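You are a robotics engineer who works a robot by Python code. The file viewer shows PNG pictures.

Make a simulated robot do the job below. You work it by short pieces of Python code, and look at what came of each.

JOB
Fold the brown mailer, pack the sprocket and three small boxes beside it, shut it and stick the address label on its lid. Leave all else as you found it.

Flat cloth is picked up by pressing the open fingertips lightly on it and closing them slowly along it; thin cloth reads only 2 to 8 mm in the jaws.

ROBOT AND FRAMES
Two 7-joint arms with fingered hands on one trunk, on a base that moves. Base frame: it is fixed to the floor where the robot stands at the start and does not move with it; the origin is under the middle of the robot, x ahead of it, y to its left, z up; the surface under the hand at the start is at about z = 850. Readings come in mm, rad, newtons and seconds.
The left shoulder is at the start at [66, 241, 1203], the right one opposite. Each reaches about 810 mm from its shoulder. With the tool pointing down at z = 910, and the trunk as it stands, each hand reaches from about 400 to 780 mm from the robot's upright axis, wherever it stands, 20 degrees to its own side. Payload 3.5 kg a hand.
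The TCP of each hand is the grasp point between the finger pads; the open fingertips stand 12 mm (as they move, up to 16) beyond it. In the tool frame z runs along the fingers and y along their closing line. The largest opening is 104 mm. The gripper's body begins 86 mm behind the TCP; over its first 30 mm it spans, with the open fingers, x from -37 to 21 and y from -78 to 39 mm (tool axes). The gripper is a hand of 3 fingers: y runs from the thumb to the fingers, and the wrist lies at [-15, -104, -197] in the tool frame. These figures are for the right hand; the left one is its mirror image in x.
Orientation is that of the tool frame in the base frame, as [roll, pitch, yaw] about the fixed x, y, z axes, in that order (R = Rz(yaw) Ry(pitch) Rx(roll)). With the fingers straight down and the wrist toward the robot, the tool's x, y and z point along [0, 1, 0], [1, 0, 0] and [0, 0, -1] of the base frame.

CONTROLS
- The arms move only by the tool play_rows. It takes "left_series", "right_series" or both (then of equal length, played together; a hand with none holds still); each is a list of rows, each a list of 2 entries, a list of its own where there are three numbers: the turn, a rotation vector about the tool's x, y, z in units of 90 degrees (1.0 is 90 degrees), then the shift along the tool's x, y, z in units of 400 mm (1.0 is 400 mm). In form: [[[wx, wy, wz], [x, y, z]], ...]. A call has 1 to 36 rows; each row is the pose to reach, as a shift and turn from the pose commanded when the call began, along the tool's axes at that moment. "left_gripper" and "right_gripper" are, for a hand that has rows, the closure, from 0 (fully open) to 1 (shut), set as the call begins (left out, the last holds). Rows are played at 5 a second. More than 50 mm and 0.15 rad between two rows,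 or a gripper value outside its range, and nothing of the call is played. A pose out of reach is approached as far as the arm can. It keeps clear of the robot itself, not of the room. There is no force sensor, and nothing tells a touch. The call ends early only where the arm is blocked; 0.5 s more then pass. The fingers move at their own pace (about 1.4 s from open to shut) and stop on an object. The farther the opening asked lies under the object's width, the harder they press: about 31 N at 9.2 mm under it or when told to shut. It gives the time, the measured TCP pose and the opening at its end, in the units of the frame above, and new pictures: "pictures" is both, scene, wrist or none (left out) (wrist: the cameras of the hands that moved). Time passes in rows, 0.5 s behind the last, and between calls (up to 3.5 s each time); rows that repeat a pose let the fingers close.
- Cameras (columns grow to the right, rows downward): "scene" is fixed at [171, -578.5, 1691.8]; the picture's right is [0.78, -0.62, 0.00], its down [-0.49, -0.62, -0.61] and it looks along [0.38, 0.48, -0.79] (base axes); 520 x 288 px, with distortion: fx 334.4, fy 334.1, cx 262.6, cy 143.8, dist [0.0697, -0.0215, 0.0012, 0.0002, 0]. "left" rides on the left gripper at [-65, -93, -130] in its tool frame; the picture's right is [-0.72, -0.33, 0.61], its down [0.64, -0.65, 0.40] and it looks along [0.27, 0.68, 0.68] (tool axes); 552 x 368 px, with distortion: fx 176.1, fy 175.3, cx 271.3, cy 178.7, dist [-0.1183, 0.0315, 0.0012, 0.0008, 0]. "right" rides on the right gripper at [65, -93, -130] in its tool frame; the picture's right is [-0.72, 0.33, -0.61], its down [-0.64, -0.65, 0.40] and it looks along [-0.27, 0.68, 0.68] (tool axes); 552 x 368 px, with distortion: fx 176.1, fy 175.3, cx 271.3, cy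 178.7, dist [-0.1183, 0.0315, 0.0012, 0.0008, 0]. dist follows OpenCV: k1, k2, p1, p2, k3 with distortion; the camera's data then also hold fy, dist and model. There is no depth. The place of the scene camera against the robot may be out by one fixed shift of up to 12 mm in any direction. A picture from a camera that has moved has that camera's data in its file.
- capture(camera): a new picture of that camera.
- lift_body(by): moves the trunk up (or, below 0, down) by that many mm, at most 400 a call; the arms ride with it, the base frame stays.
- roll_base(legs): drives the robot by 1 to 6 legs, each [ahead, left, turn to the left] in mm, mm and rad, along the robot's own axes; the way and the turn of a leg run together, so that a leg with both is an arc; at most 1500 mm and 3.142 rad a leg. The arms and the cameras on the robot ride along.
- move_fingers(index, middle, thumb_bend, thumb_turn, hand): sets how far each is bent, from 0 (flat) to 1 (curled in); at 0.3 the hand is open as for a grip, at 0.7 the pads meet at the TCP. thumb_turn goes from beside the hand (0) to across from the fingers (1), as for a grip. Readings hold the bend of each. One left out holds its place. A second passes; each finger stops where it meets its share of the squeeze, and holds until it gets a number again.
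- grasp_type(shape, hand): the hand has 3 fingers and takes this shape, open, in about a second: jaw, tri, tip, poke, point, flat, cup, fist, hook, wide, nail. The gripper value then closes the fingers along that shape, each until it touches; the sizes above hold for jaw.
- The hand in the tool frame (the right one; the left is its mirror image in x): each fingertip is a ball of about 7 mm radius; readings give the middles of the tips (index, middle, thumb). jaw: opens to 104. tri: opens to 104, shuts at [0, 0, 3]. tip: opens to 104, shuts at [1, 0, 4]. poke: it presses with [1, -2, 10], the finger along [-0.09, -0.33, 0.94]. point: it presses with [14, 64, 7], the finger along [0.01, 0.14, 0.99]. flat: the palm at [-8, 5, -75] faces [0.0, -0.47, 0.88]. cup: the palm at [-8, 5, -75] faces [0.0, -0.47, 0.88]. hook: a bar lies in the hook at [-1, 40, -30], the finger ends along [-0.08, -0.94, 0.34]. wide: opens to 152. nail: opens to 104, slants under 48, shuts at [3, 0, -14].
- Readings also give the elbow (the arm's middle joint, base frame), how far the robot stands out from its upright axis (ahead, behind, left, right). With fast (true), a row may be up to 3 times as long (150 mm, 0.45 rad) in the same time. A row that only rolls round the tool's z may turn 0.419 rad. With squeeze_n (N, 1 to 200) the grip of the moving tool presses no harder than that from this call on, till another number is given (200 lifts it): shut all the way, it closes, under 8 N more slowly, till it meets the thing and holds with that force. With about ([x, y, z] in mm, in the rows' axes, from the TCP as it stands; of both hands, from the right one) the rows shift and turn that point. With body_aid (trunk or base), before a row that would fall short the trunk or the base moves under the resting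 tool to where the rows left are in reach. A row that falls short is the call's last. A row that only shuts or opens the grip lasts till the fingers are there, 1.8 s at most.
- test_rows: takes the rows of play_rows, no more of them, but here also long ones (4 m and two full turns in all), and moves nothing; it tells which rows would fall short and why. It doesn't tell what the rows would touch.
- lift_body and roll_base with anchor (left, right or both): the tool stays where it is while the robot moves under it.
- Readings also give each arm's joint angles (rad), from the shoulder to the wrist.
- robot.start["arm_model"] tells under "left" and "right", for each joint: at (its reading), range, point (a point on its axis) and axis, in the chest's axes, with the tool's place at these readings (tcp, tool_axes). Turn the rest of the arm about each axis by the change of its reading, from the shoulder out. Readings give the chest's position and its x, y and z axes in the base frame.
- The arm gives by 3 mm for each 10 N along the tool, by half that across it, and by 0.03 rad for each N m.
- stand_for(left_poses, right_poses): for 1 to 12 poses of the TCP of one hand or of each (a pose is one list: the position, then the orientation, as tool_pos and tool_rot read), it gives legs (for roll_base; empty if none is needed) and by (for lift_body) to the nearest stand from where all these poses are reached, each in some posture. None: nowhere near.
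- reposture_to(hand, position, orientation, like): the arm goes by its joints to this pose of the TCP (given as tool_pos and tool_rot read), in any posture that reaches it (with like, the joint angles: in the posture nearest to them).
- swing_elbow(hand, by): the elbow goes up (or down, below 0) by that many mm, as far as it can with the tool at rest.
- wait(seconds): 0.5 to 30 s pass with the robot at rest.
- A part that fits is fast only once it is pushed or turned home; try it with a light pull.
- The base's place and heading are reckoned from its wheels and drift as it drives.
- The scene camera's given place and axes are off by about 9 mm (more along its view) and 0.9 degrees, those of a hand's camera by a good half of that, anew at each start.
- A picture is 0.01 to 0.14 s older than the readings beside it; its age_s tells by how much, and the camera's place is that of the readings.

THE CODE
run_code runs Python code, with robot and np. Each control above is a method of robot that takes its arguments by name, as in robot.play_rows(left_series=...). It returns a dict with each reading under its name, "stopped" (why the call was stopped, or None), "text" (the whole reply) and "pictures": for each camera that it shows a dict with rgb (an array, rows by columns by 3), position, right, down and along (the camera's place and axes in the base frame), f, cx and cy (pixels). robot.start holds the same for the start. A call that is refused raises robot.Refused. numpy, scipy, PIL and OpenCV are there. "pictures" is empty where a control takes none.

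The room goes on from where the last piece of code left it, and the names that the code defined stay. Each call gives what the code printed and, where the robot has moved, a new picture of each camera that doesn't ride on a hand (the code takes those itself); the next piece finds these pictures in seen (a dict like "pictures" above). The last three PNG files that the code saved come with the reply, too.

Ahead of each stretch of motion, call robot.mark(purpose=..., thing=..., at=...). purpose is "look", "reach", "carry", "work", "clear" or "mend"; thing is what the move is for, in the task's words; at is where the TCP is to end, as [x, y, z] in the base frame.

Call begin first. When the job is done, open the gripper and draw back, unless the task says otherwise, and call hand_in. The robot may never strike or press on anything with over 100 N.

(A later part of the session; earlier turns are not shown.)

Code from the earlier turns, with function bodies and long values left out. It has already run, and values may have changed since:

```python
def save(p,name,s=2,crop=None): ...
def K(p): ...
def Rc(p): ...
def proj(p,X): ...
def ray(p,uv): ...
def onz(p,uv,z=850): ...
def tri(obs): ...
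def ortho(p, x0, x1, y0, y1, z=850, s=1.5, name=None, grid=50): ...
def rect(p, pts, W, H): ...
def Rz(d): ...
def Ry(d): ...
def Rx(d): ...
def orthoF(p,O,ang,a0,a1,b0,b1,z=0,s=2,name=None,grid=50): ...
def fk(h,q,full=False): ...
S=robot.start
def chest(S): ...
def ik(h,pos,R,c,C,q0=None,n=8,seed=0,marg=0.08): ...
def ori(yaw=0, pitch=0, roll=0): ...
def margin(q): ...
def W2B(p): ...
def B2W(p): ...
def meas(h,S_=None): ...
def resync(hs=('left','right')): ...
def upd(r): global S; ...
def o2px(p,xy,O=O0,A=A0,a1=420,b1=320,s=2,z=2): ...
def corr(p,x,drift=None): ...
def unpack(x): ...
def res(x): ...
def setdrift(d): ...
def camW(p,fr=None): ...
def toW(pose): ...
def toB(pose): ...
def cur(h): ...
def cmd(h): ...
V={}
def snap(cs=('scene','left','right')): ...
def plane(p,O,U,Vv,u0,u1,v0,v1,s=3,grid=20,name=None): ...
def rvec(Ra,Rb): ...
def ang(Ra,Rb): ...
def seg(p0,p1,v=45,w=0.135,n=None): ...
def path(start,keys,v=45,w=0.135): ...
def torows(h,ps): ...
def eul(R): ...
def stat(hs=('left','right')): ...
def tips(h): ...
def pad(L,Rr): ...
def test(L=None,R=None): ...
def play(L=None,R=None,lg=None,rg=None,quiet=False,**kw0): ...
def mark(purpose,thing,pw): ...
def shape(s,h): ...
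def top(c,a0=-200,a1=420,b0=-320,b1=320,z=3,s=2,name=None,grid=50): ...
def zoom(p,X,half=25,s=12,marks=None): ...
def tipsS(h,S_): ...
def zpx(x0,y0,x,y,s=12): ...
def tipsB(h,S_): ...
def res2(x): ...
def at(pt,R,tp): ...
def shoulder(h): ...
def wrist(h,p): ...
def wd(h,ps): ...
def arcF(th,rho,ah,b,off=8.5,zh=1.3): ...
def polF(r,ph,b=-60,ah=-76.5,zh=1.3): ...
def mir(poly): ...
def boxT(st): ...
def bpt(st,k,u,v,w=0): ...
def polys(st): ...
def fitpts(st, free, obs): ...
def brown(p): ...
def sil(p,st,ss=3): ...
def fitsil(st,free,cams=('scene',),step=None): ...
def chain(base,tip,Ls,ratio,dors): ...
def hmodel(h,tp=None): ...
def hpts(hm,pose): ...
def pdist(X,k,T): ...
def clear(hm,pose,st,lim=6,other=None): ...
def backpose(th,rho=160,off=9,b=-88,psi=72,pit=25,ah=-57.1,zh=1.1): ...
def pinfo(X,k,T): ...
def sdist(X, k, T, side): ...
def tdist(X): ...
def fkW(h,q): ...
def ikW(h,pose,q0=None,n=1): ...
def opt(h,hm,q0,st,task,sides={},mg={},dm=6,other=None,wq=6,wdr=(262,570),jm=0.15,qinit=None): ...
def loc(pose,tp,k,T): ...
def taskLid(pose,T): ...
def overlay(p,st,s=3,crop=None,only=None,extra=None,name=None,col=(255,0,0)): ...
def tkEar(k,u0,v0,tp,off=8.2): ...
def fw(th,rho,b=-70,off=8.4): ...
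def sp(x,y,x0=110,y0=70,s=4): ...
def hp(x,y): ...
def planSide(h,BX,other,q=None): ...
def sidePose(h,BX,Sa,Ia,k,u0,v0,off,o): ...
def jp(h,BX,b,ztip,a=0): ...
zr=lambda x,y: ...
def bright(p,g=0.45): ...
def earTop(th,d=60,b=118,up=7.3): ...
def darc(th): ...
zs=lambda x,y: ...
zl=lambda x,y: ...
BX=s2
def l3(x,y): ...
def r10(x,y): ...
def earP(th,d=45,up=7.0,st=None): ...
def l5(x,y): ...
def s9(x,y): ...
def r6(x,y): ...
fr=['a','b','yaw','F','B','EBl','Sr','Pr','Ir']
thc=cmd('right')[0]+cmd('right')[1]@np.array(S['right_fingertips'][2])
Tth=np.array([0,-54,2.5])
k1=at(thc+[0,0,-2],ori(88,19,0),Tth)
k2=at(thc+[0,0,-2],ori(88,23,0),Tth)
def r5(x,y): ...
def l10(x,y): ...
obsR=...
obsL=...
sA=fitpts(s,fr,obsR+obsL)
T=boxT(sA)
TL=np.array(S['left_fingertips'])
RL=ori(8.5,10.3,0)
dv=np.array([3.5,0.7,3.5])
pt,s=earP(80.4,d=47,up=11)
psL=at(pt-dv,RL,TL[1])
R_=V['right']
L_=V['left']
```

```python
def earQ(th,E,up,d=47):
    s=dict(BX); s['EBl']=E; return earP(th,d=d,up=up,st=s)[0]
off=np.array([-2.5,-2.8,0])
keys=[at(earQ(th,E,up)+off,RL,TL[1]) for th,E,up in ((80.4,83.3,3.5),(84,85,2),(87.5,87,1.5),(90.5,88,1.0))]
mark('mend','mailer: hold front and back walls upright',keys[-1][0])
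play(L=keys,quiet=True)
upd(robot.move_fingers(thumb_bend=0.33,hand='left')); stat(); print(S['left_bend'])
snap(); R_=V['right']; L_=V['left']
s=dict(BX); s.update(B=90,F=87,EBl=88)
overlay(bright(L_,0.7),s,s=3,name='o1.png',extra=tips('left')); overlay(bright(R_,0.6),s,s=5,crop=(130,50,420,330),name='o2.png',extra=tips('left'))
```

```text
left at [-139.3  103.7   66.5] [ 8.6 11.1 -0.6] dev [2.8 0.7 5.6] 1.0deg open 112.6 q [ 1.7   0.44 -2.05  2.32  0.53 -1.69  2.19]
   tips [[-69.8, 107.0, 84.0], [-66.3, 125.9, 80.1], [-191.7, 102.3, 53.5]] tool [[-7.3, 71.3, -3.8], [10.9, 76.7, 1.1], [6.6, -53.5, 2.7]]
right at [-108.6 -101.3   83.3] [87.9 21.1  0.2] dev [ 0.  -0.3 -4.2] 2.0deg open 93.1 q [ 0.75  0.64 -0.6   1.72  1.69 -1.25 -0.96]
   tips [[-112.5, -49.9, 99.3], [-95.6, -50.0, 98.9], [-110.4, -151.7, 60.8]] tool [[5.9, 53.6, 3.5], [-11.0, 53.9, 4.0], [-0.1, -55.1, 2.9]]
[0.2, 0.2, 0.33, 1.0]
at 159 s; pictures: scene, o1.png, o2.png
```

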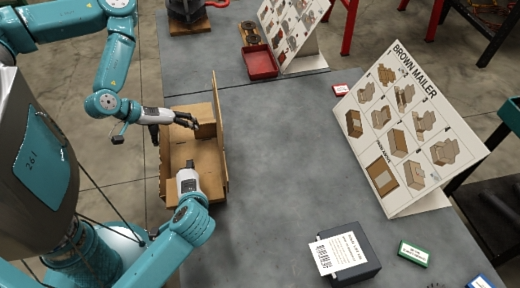

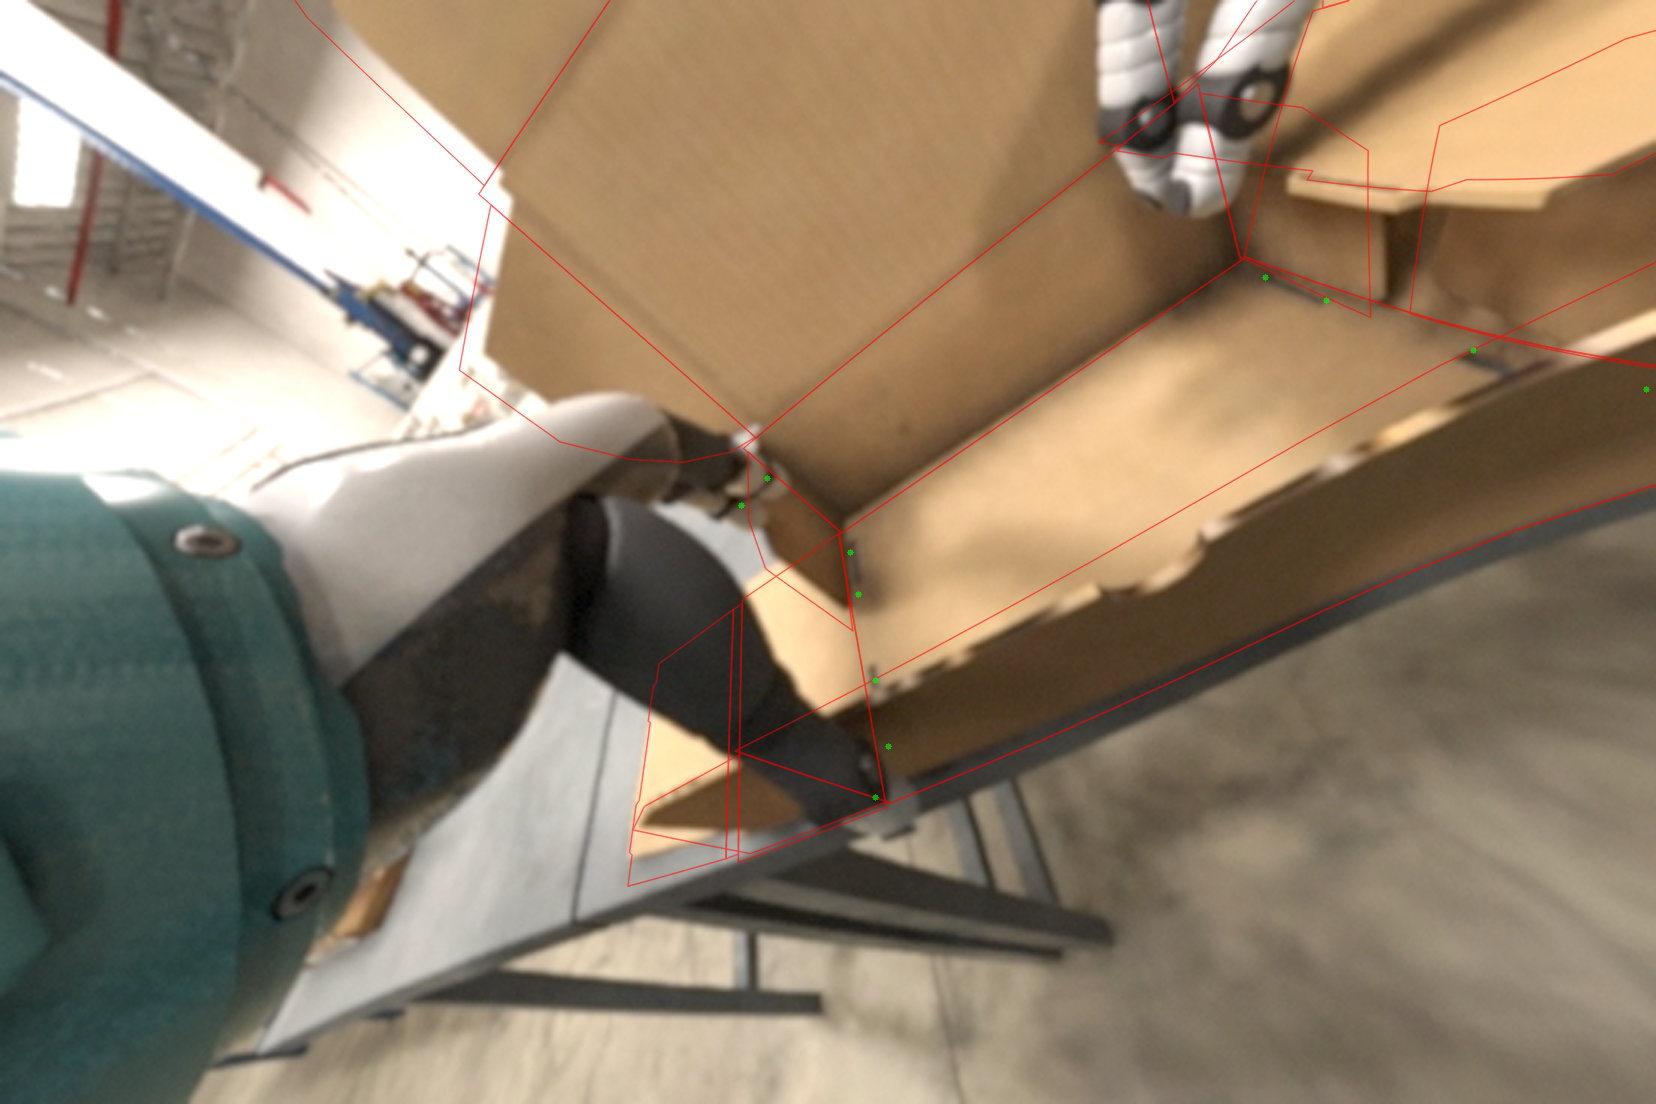

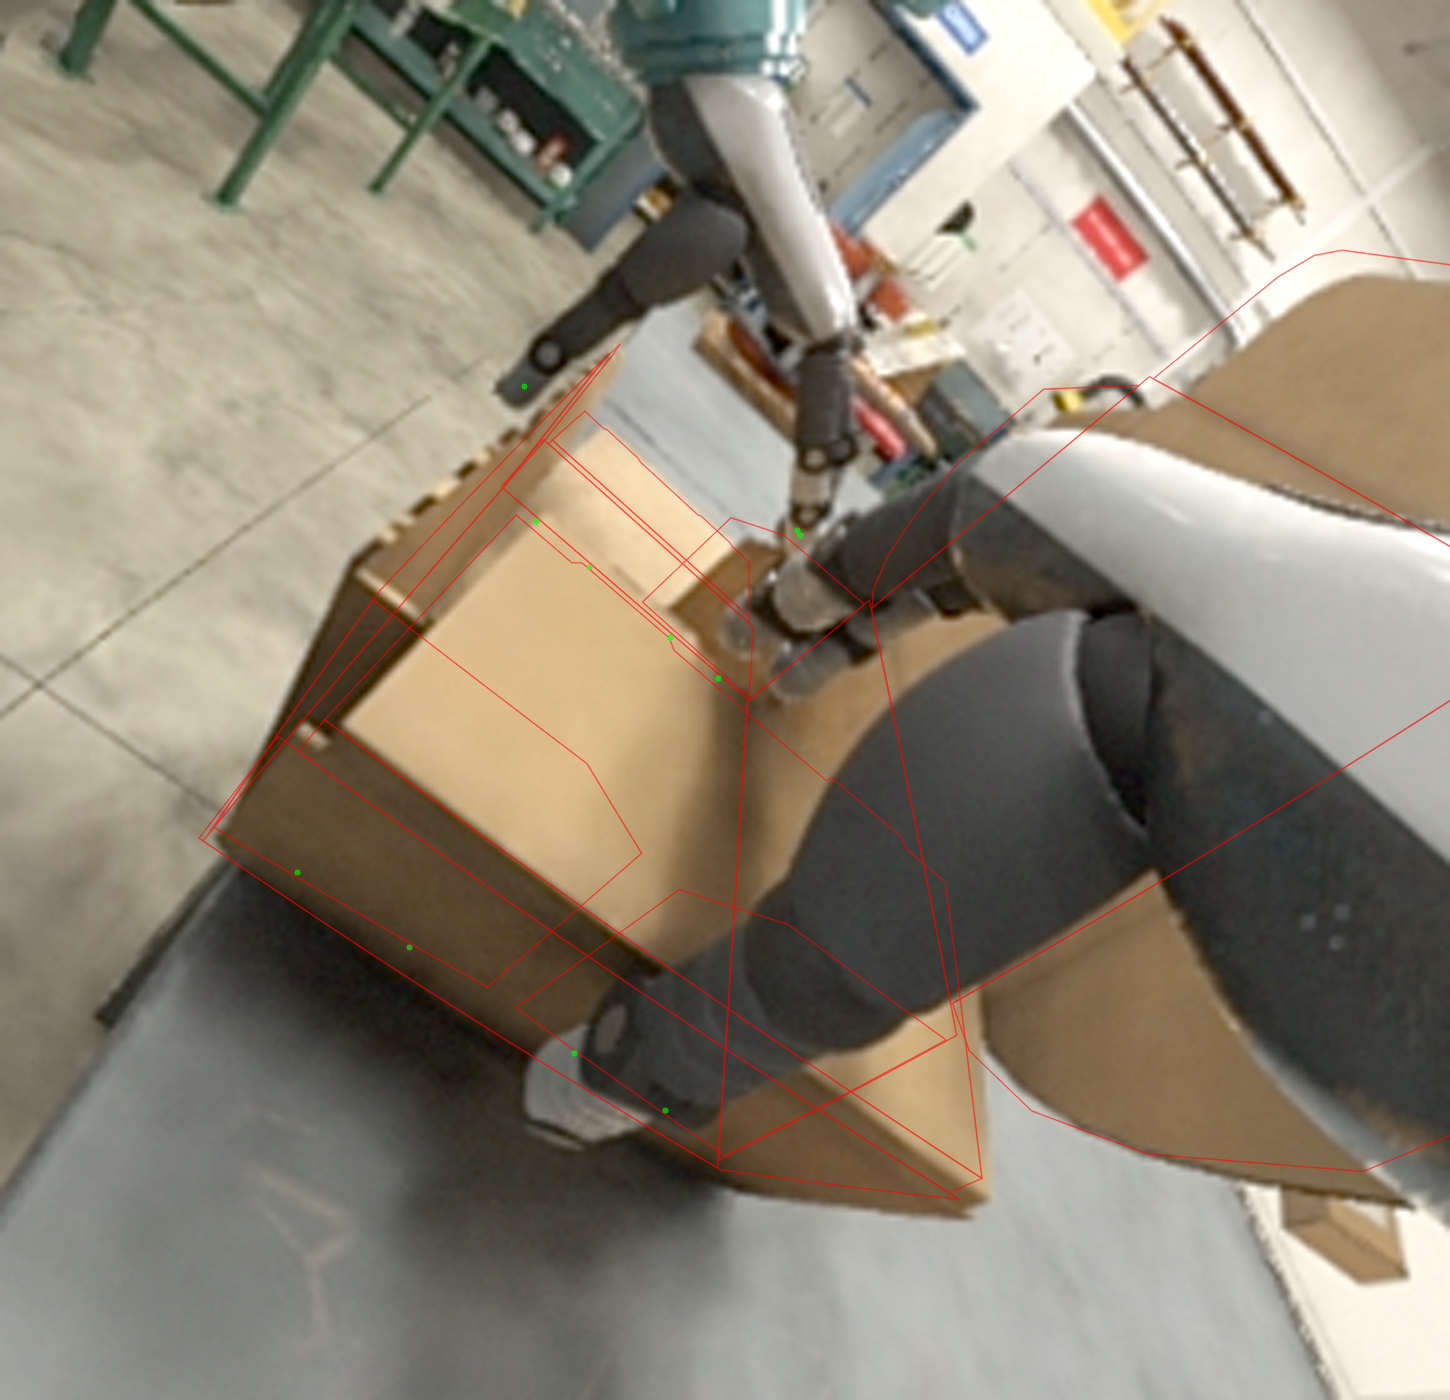

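```python
overlay(bright(L_,0.7),None,s=10,crop=(200,100,320,300),name='o1.png',extra=tips('left')); overlay(bright(L_,0.6),None,s=9,crop=(380,30,552,170),name='o2.png'); overlay(V['scene'],None,s=10,crop=(140,60,250,220),name='o3.png')
```

```text
at 159 s; pictures: o1.png, o2.png, o3.png
```

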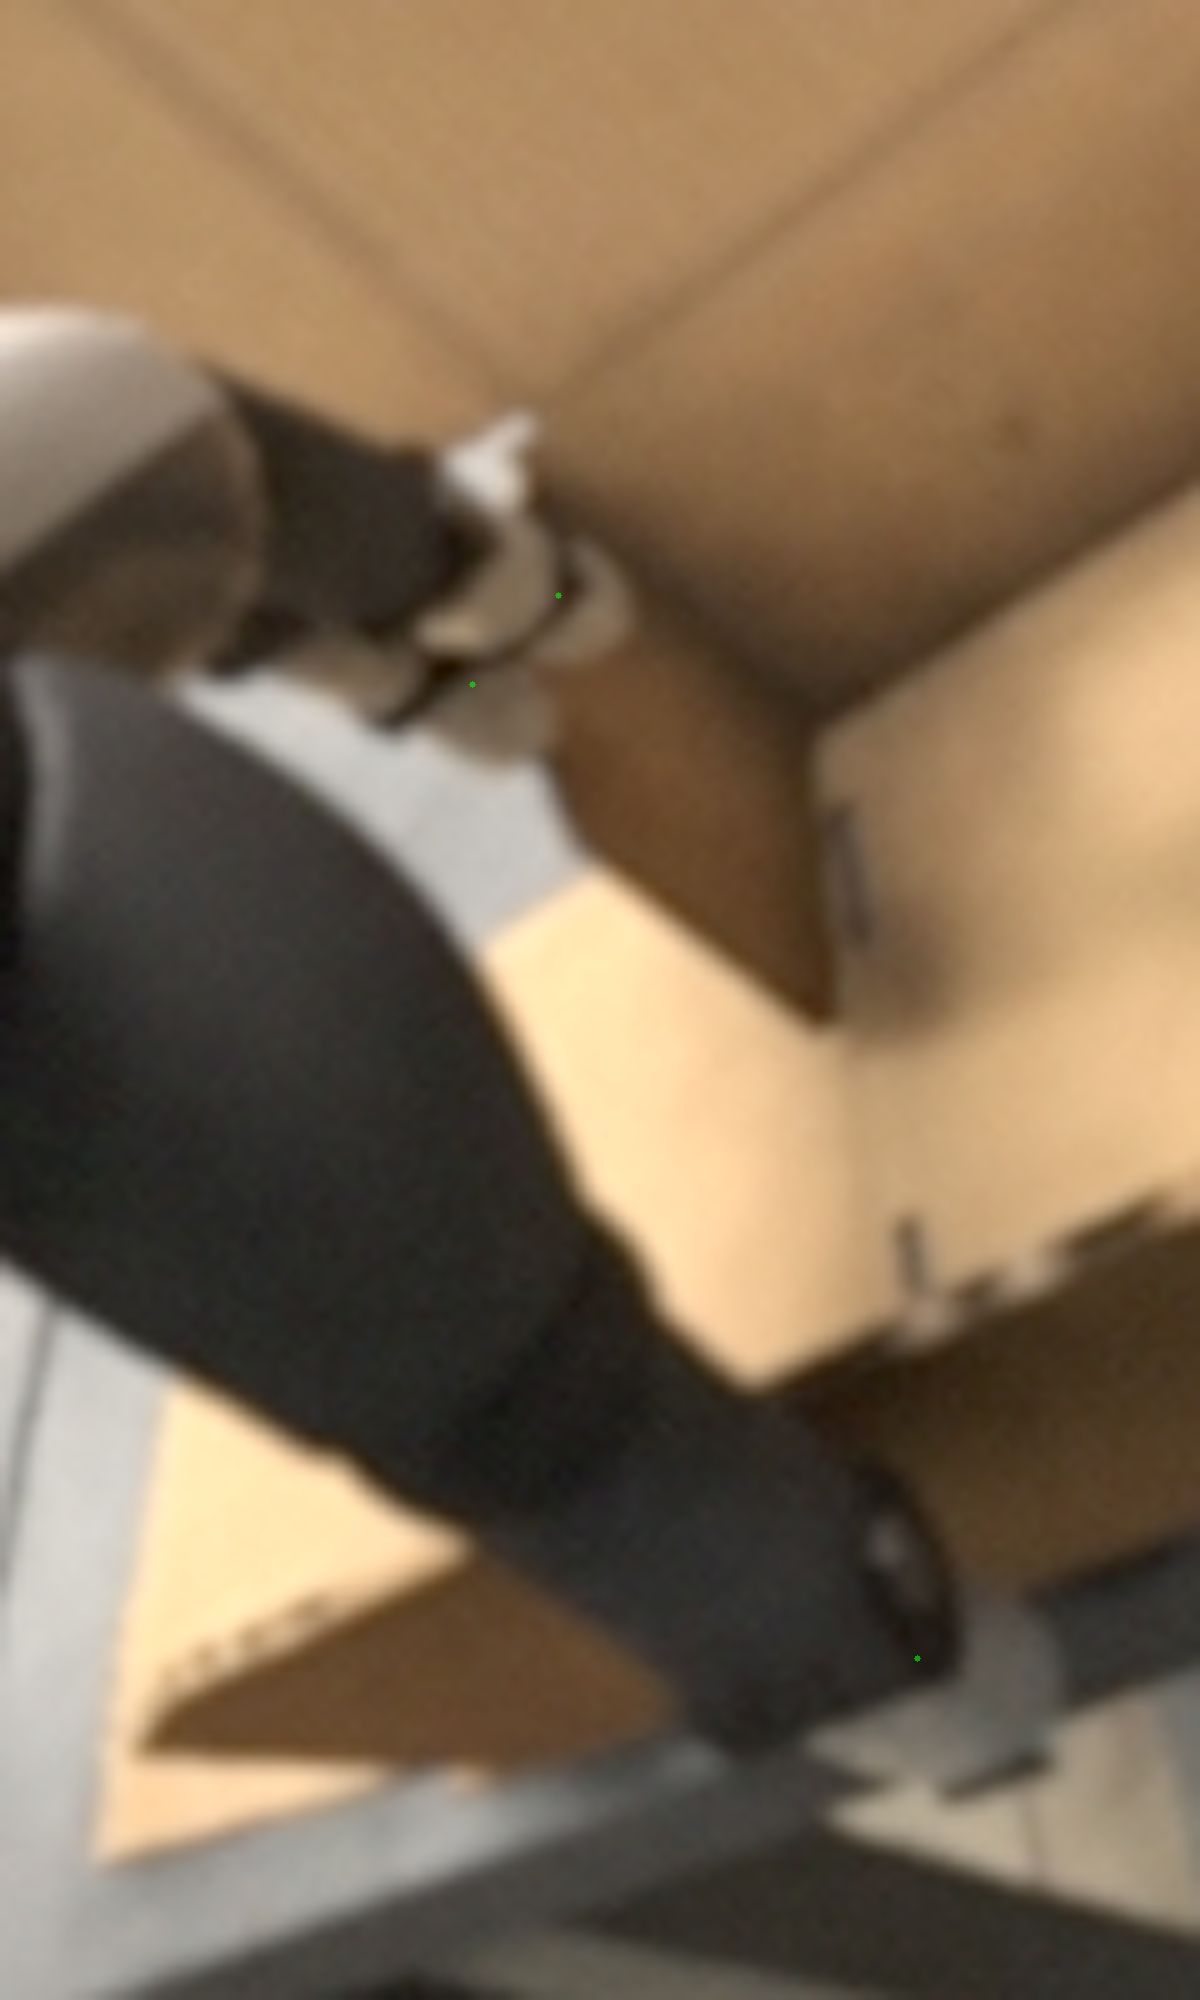

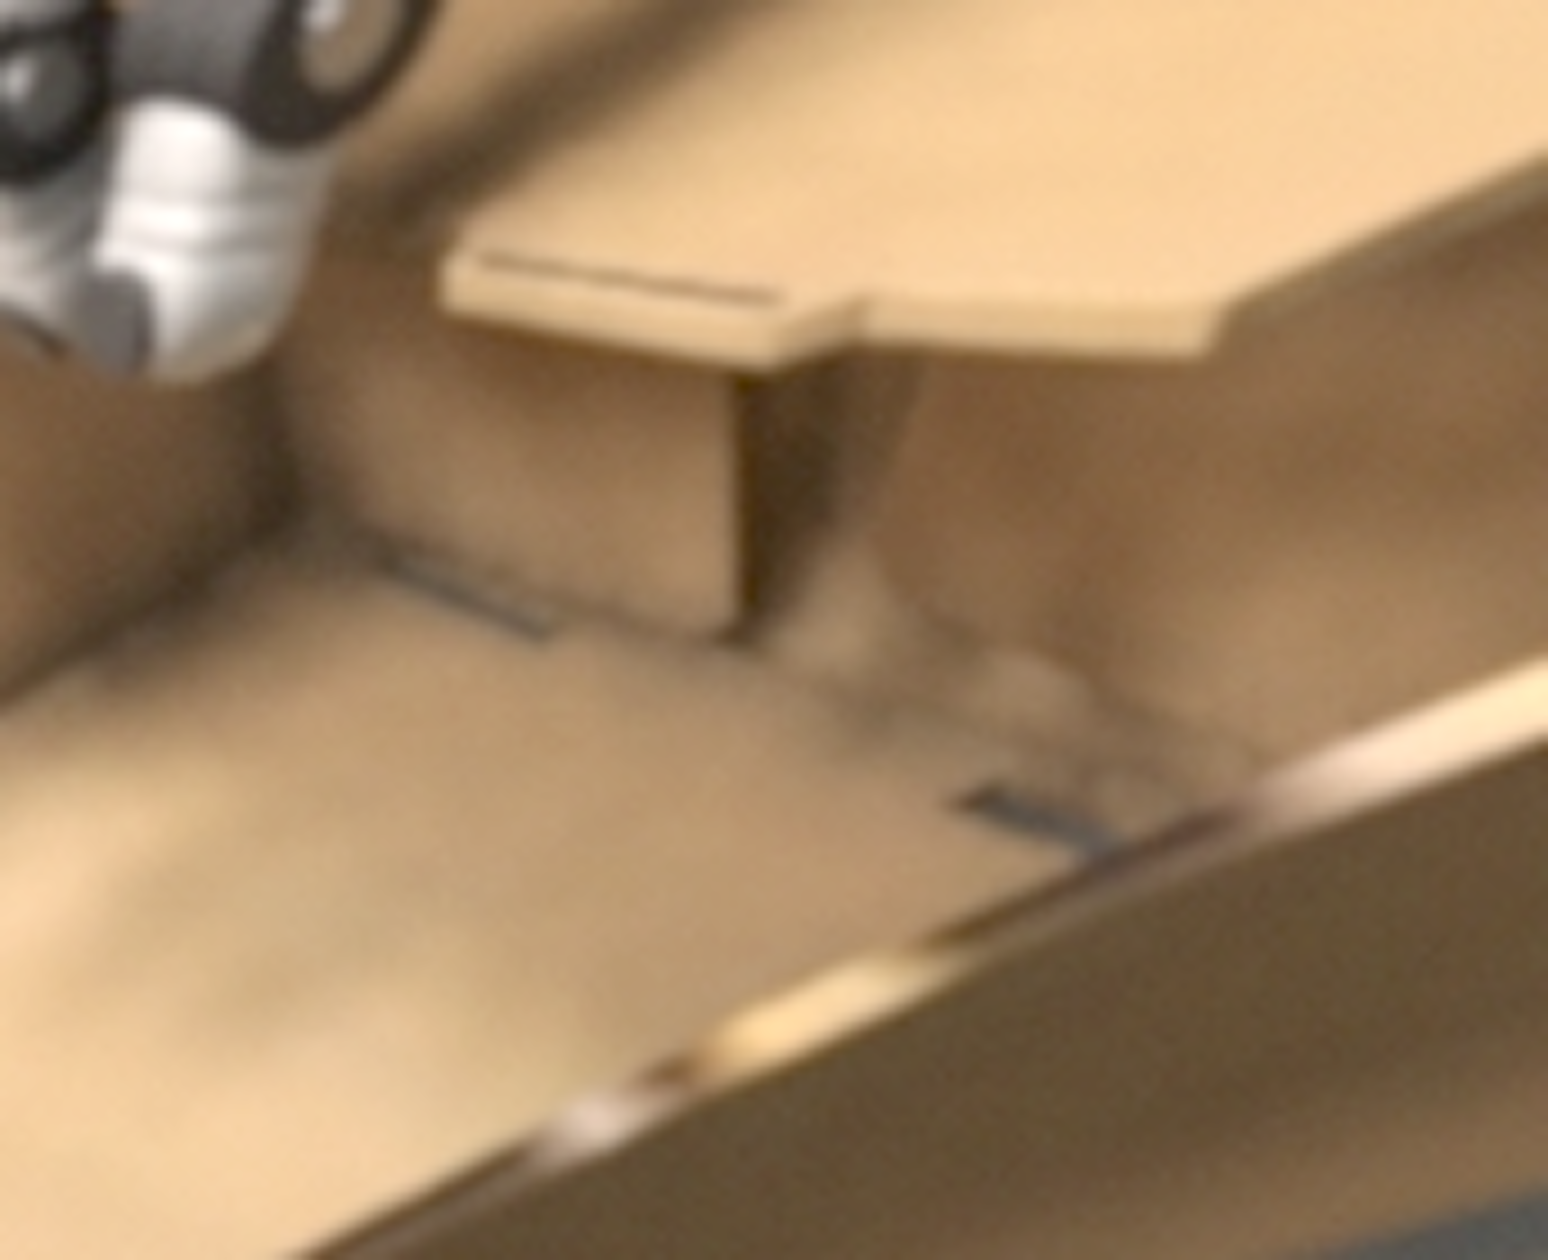

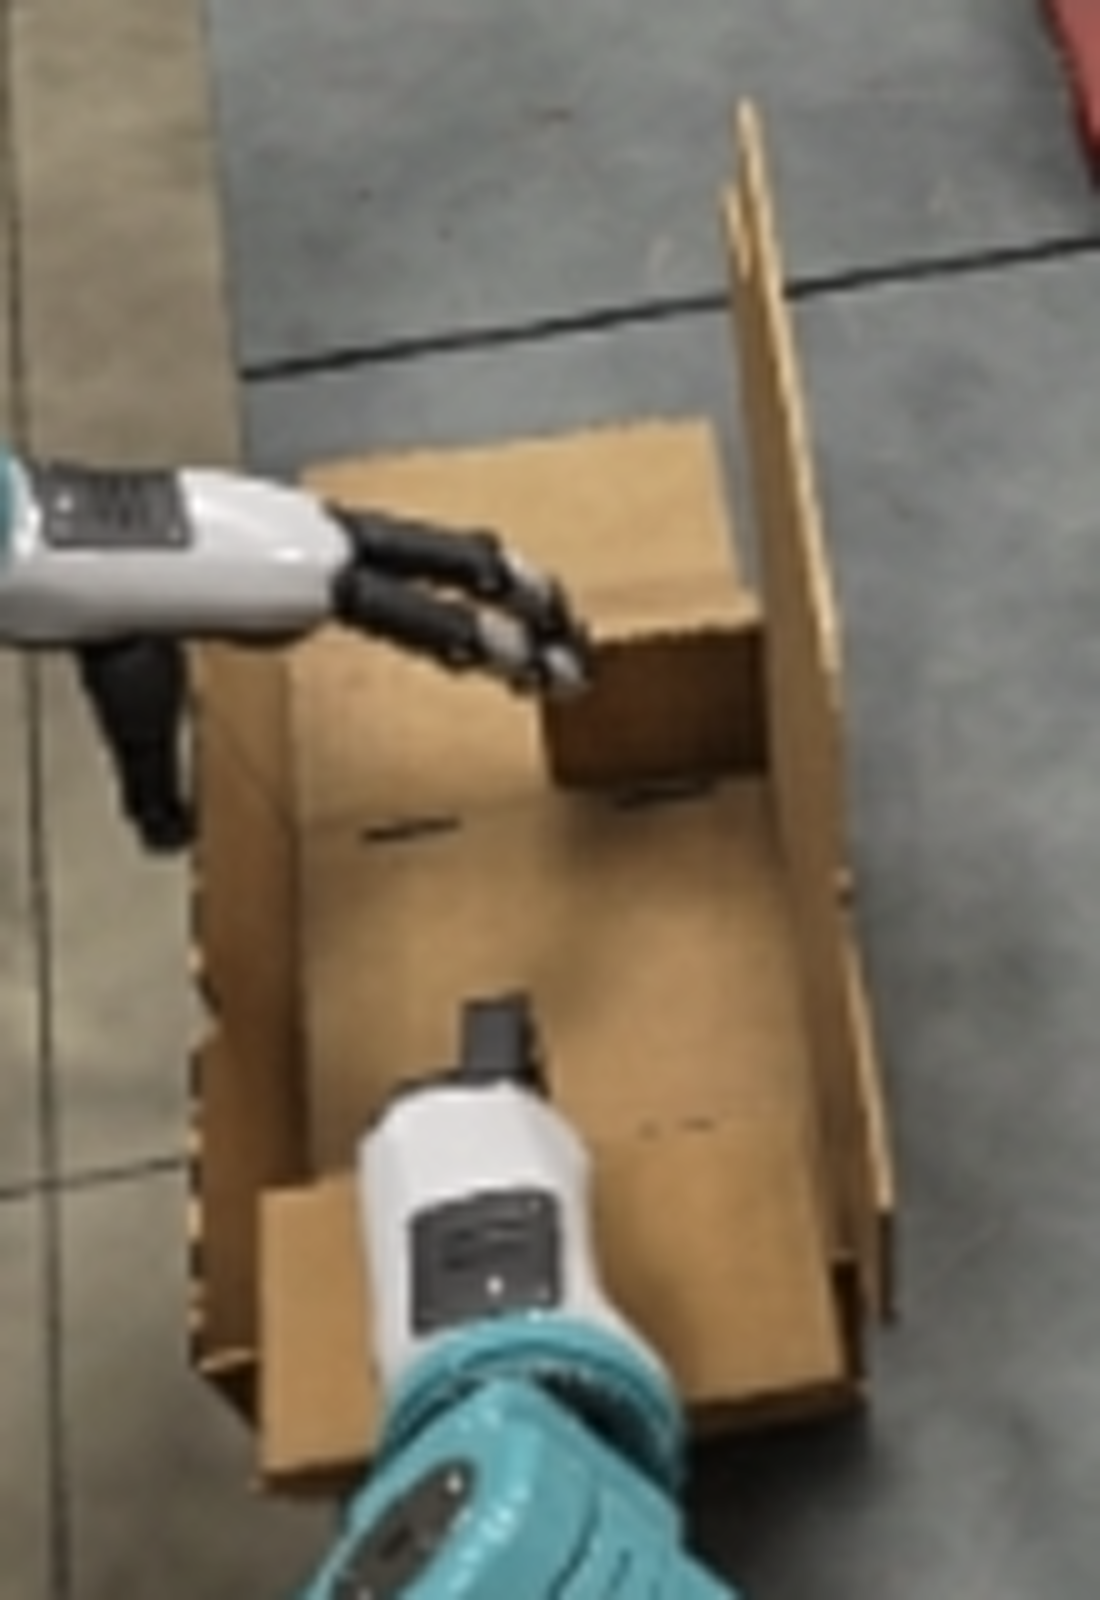

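```python
def l9(x,y): return sp(x,y,380,30,9)
def s10(x,y): return sp(x,y,140,60,10)
C_=V['scene']
obsR=[(R_,'base',-77.5,-119,r5(215,838)),(R_,'Sr',-77.5,-197,r5(298,731)),(R_,'Sr',77.5,-197,r5(970,1218)),(R_,'Ir',-74,-205,r5(343,725)),(R_,'Ir',74,-205,r5(992,1197)),(R_,'F',-154.6,-115.8,r5(353,565)),(R_,'Ir',-70.5,-280.3,r5(540,512)),(R_,'Il',-70.5,280.3,r5(603,430))]
obsL=[(L_,'EBl',79,187,l10(828,1030)),(L_,'Ir',-70.5,-280.3,l9(1218,330)),(L_,'Il',-70.5,280.3,l10(97,1863)),(L_,'EFl',-138,187,l10(135,1750)),(L_,'L',302,107,l3(511,200)),(L_,'base',55,111.7,l10(838,805)),(L_,'base',25,111.7,l10(865,945)),(L_,'base',-25,111.7,l10(905,1218)),(L_,'base',55,-111.7,l9(385,565)),(L_,'base',25,-111.7,l9(545,635)),(L_,'base',-25,-111.7,l9(970,795)),(L_,'EBr',79,-187,l9(735,635)),(L_,'EFr',-79,-187,l9(885,580))]
s=dict(BX); s.update(B=87,a=-90)
sA=fitpts(s,fr+['EBr','EFr'],obsR+obsL)
sL=fitpts(s,['a','b','yaw','F','B','EBl','Sr','EBr','EFr'],obsL)
p1=proj(L_,bpt(sA,'Ir',-70.5,-280.3,1))[0]; p2=proj(L_,bpt(sA,'Ir',-70.5,-280.3,-1))[0]; print('px per 2mm',(p1-p2)*9)
overlay(bright(L_,0.7),sA,s=10,crop=(200,100,320,300),name='o1.png',extra=tips('left')); overlay(bright(L_,0.6),sA,s=9,crop=(380,30,552,170),name='o2.png')
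```

```text
{'a': -92.1, 'b': 11.7, 'yaw': -2.7, 'F': 80.7, 'B': 86.9, 'EBl': 90.0, 'Sr': 65.0, 'Pr': 24.5, 'Ir': 85.0, 'EBr': 89.7, 'EFr': 86.8} res [-0.9  0.3 -1.1  0.3 -1.1 -1.4 -0.9 -1.7 -1.  -1.5  0.2 -0.2 -2.3  2.3 -0.4 -1.1  0.3  0.5 -0.5 -1.3 -0.   0.5 -2.9 -1.2 -2.5 -5.8  0.2  0.5 -0.3 -0.2  0.2
  0.  -0.8 -0.6  0.2 -0.5 -1.4 -1.  -1.1 -1.9 -0.8 -1.6]
{'a': -93.2, 'b': 12.3, 'yaw': -2.9, 'F': 80.5, 'B': 86.4, 'EBl': 90.7, 'Sr': 65.3, 'EBr': 90.0, 'EFr': 87.0} res [ 0.3  0.5 -0.  -0.  -0.3  0.6 -3.4 -0.5 -2.  -5.8  0.1  0.9 -0.5  0.3 -0.1  0.6 -0.2 -0.   0.9  0.2 -0.4  0.1 -0.8 -1.4 -0.3 -0.6]
px per 2mm [-19.96806233  41.54361381]
at 159 s; pictures: o1.png, o2.png
```

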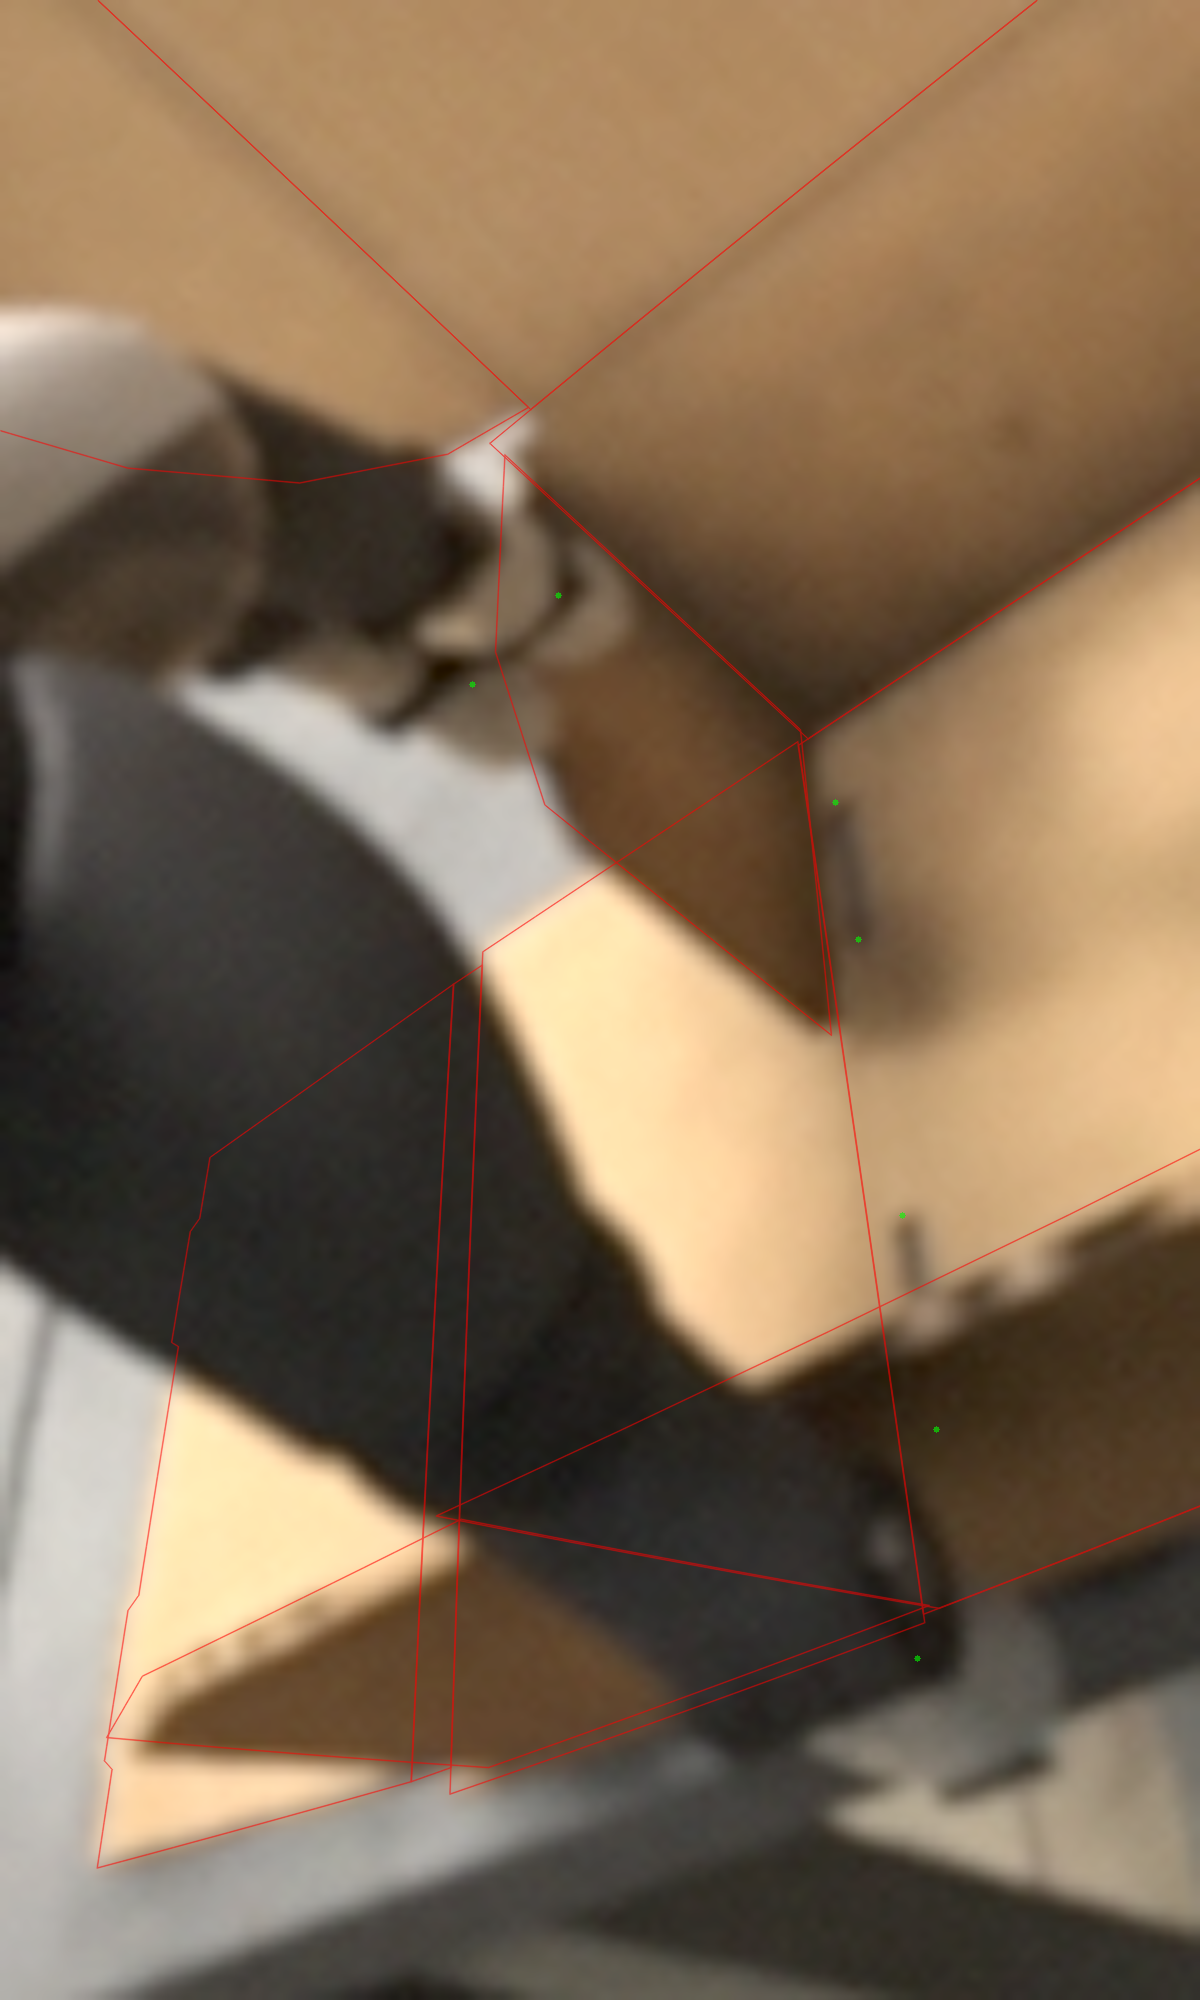

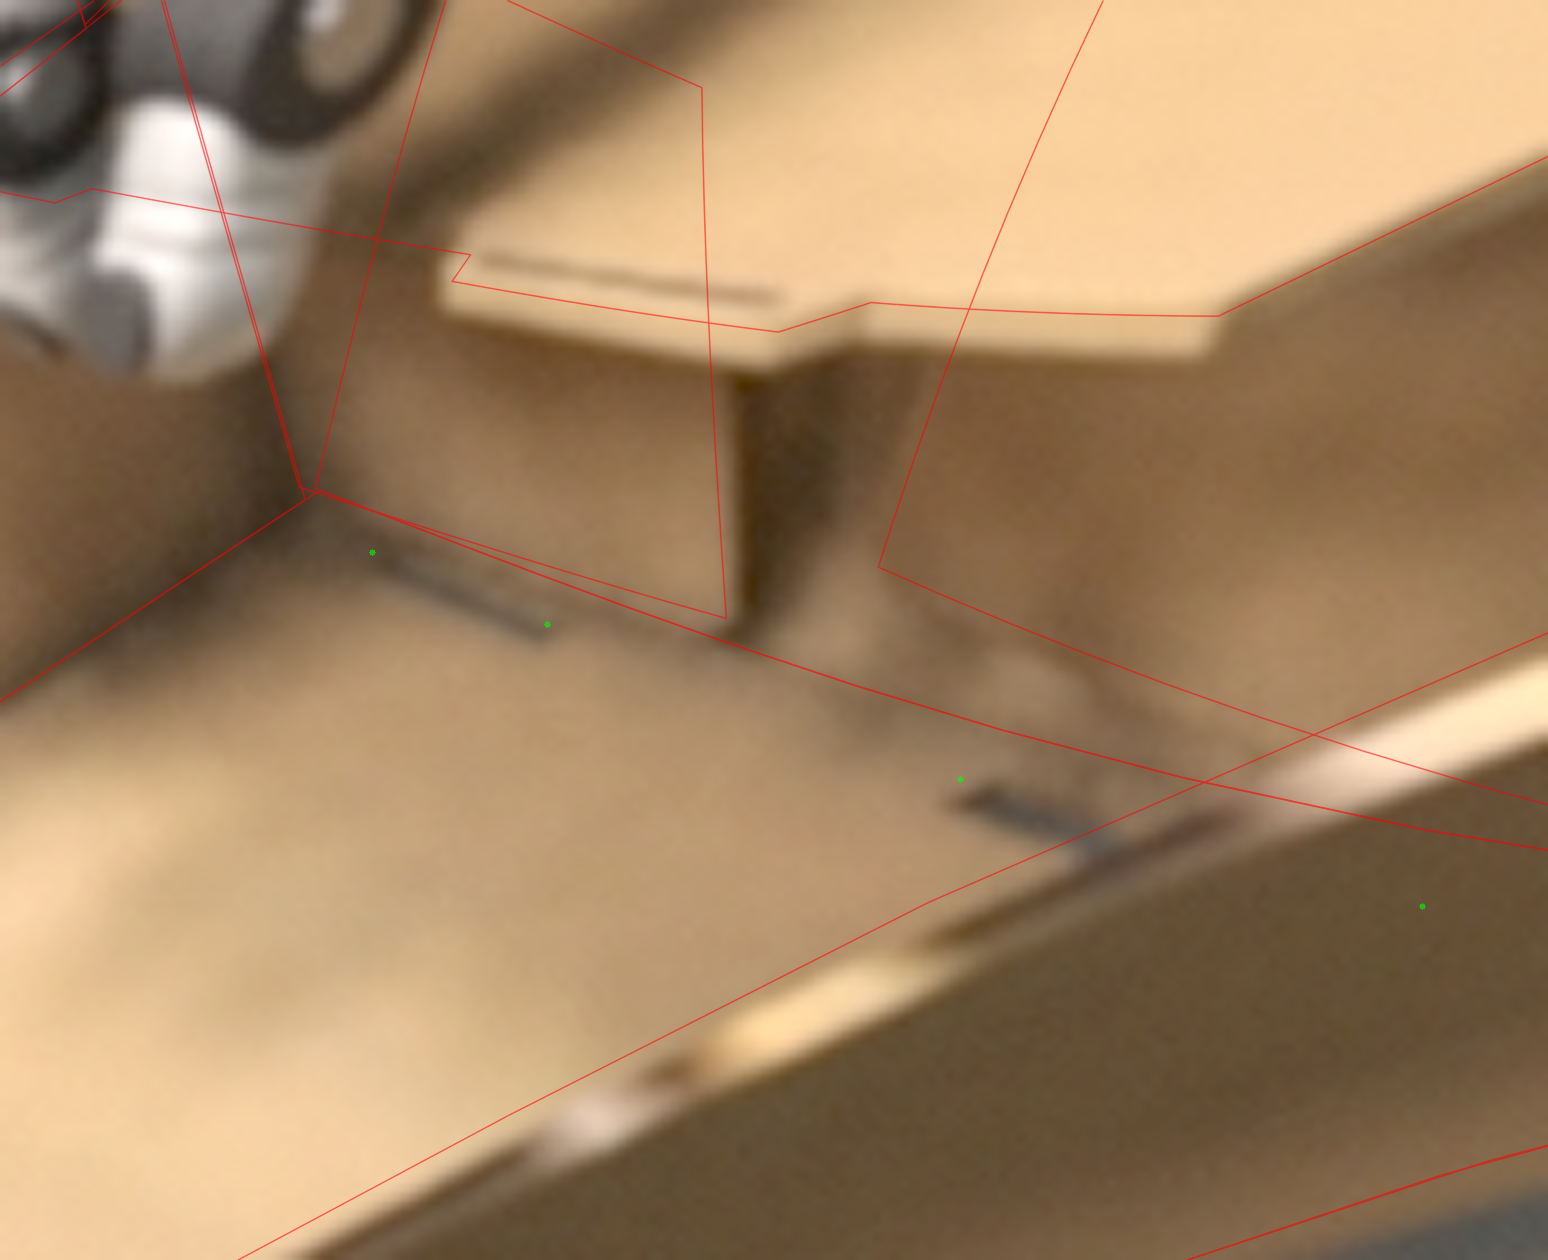

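```python
BX.update({k:sA[k] for k in fr+['EBr','EFr']}); BX.update(a=-92.7,b=12,yaw=-2.8,F=79.5)
pL,RL=cmd('left')
k=[(pL+[-2.5,0,-3],RL),(pL+[-4.5,0,-6],RL),(pL+[-5,0,-9],RL)]
mark('mend','mailer: hold front and back walls upright',k[-1][0])
play(L=k)
snap(); R_=V['right']; L_=V['left']
s=dict(BX); s.update(B=91)
overlay(bright(L_,0.7),s,s=10,crop=(200,100,320,300),name='o1.png',extra=tips('left')); overlay(bright(R_,0.6),s,s=5,crop=(130,50,420,330),name='o2.png',extra=tips('left'))
```

```text
left at [-144.5  102.2   56.3] [ 8.6 11.4 -0.6] dev [ 2.6 -0.8  4.4] 1.2deg open 113.9 q [ 1.68  0.42 -2.06  2.32  0.5  -1.71  2.21]
   tips [[-75.1, 105.5, 74.2], [-71.4, 123.4, 71.9], [-199.4, 96.7, 43.8]] tool [[-7.3, 71.3, -3.8], [9.9, 77.1, -0.5], [2.9, -56.4, 1.4]]
at 161 s; pictures: scene, o1.png, o2.png
```

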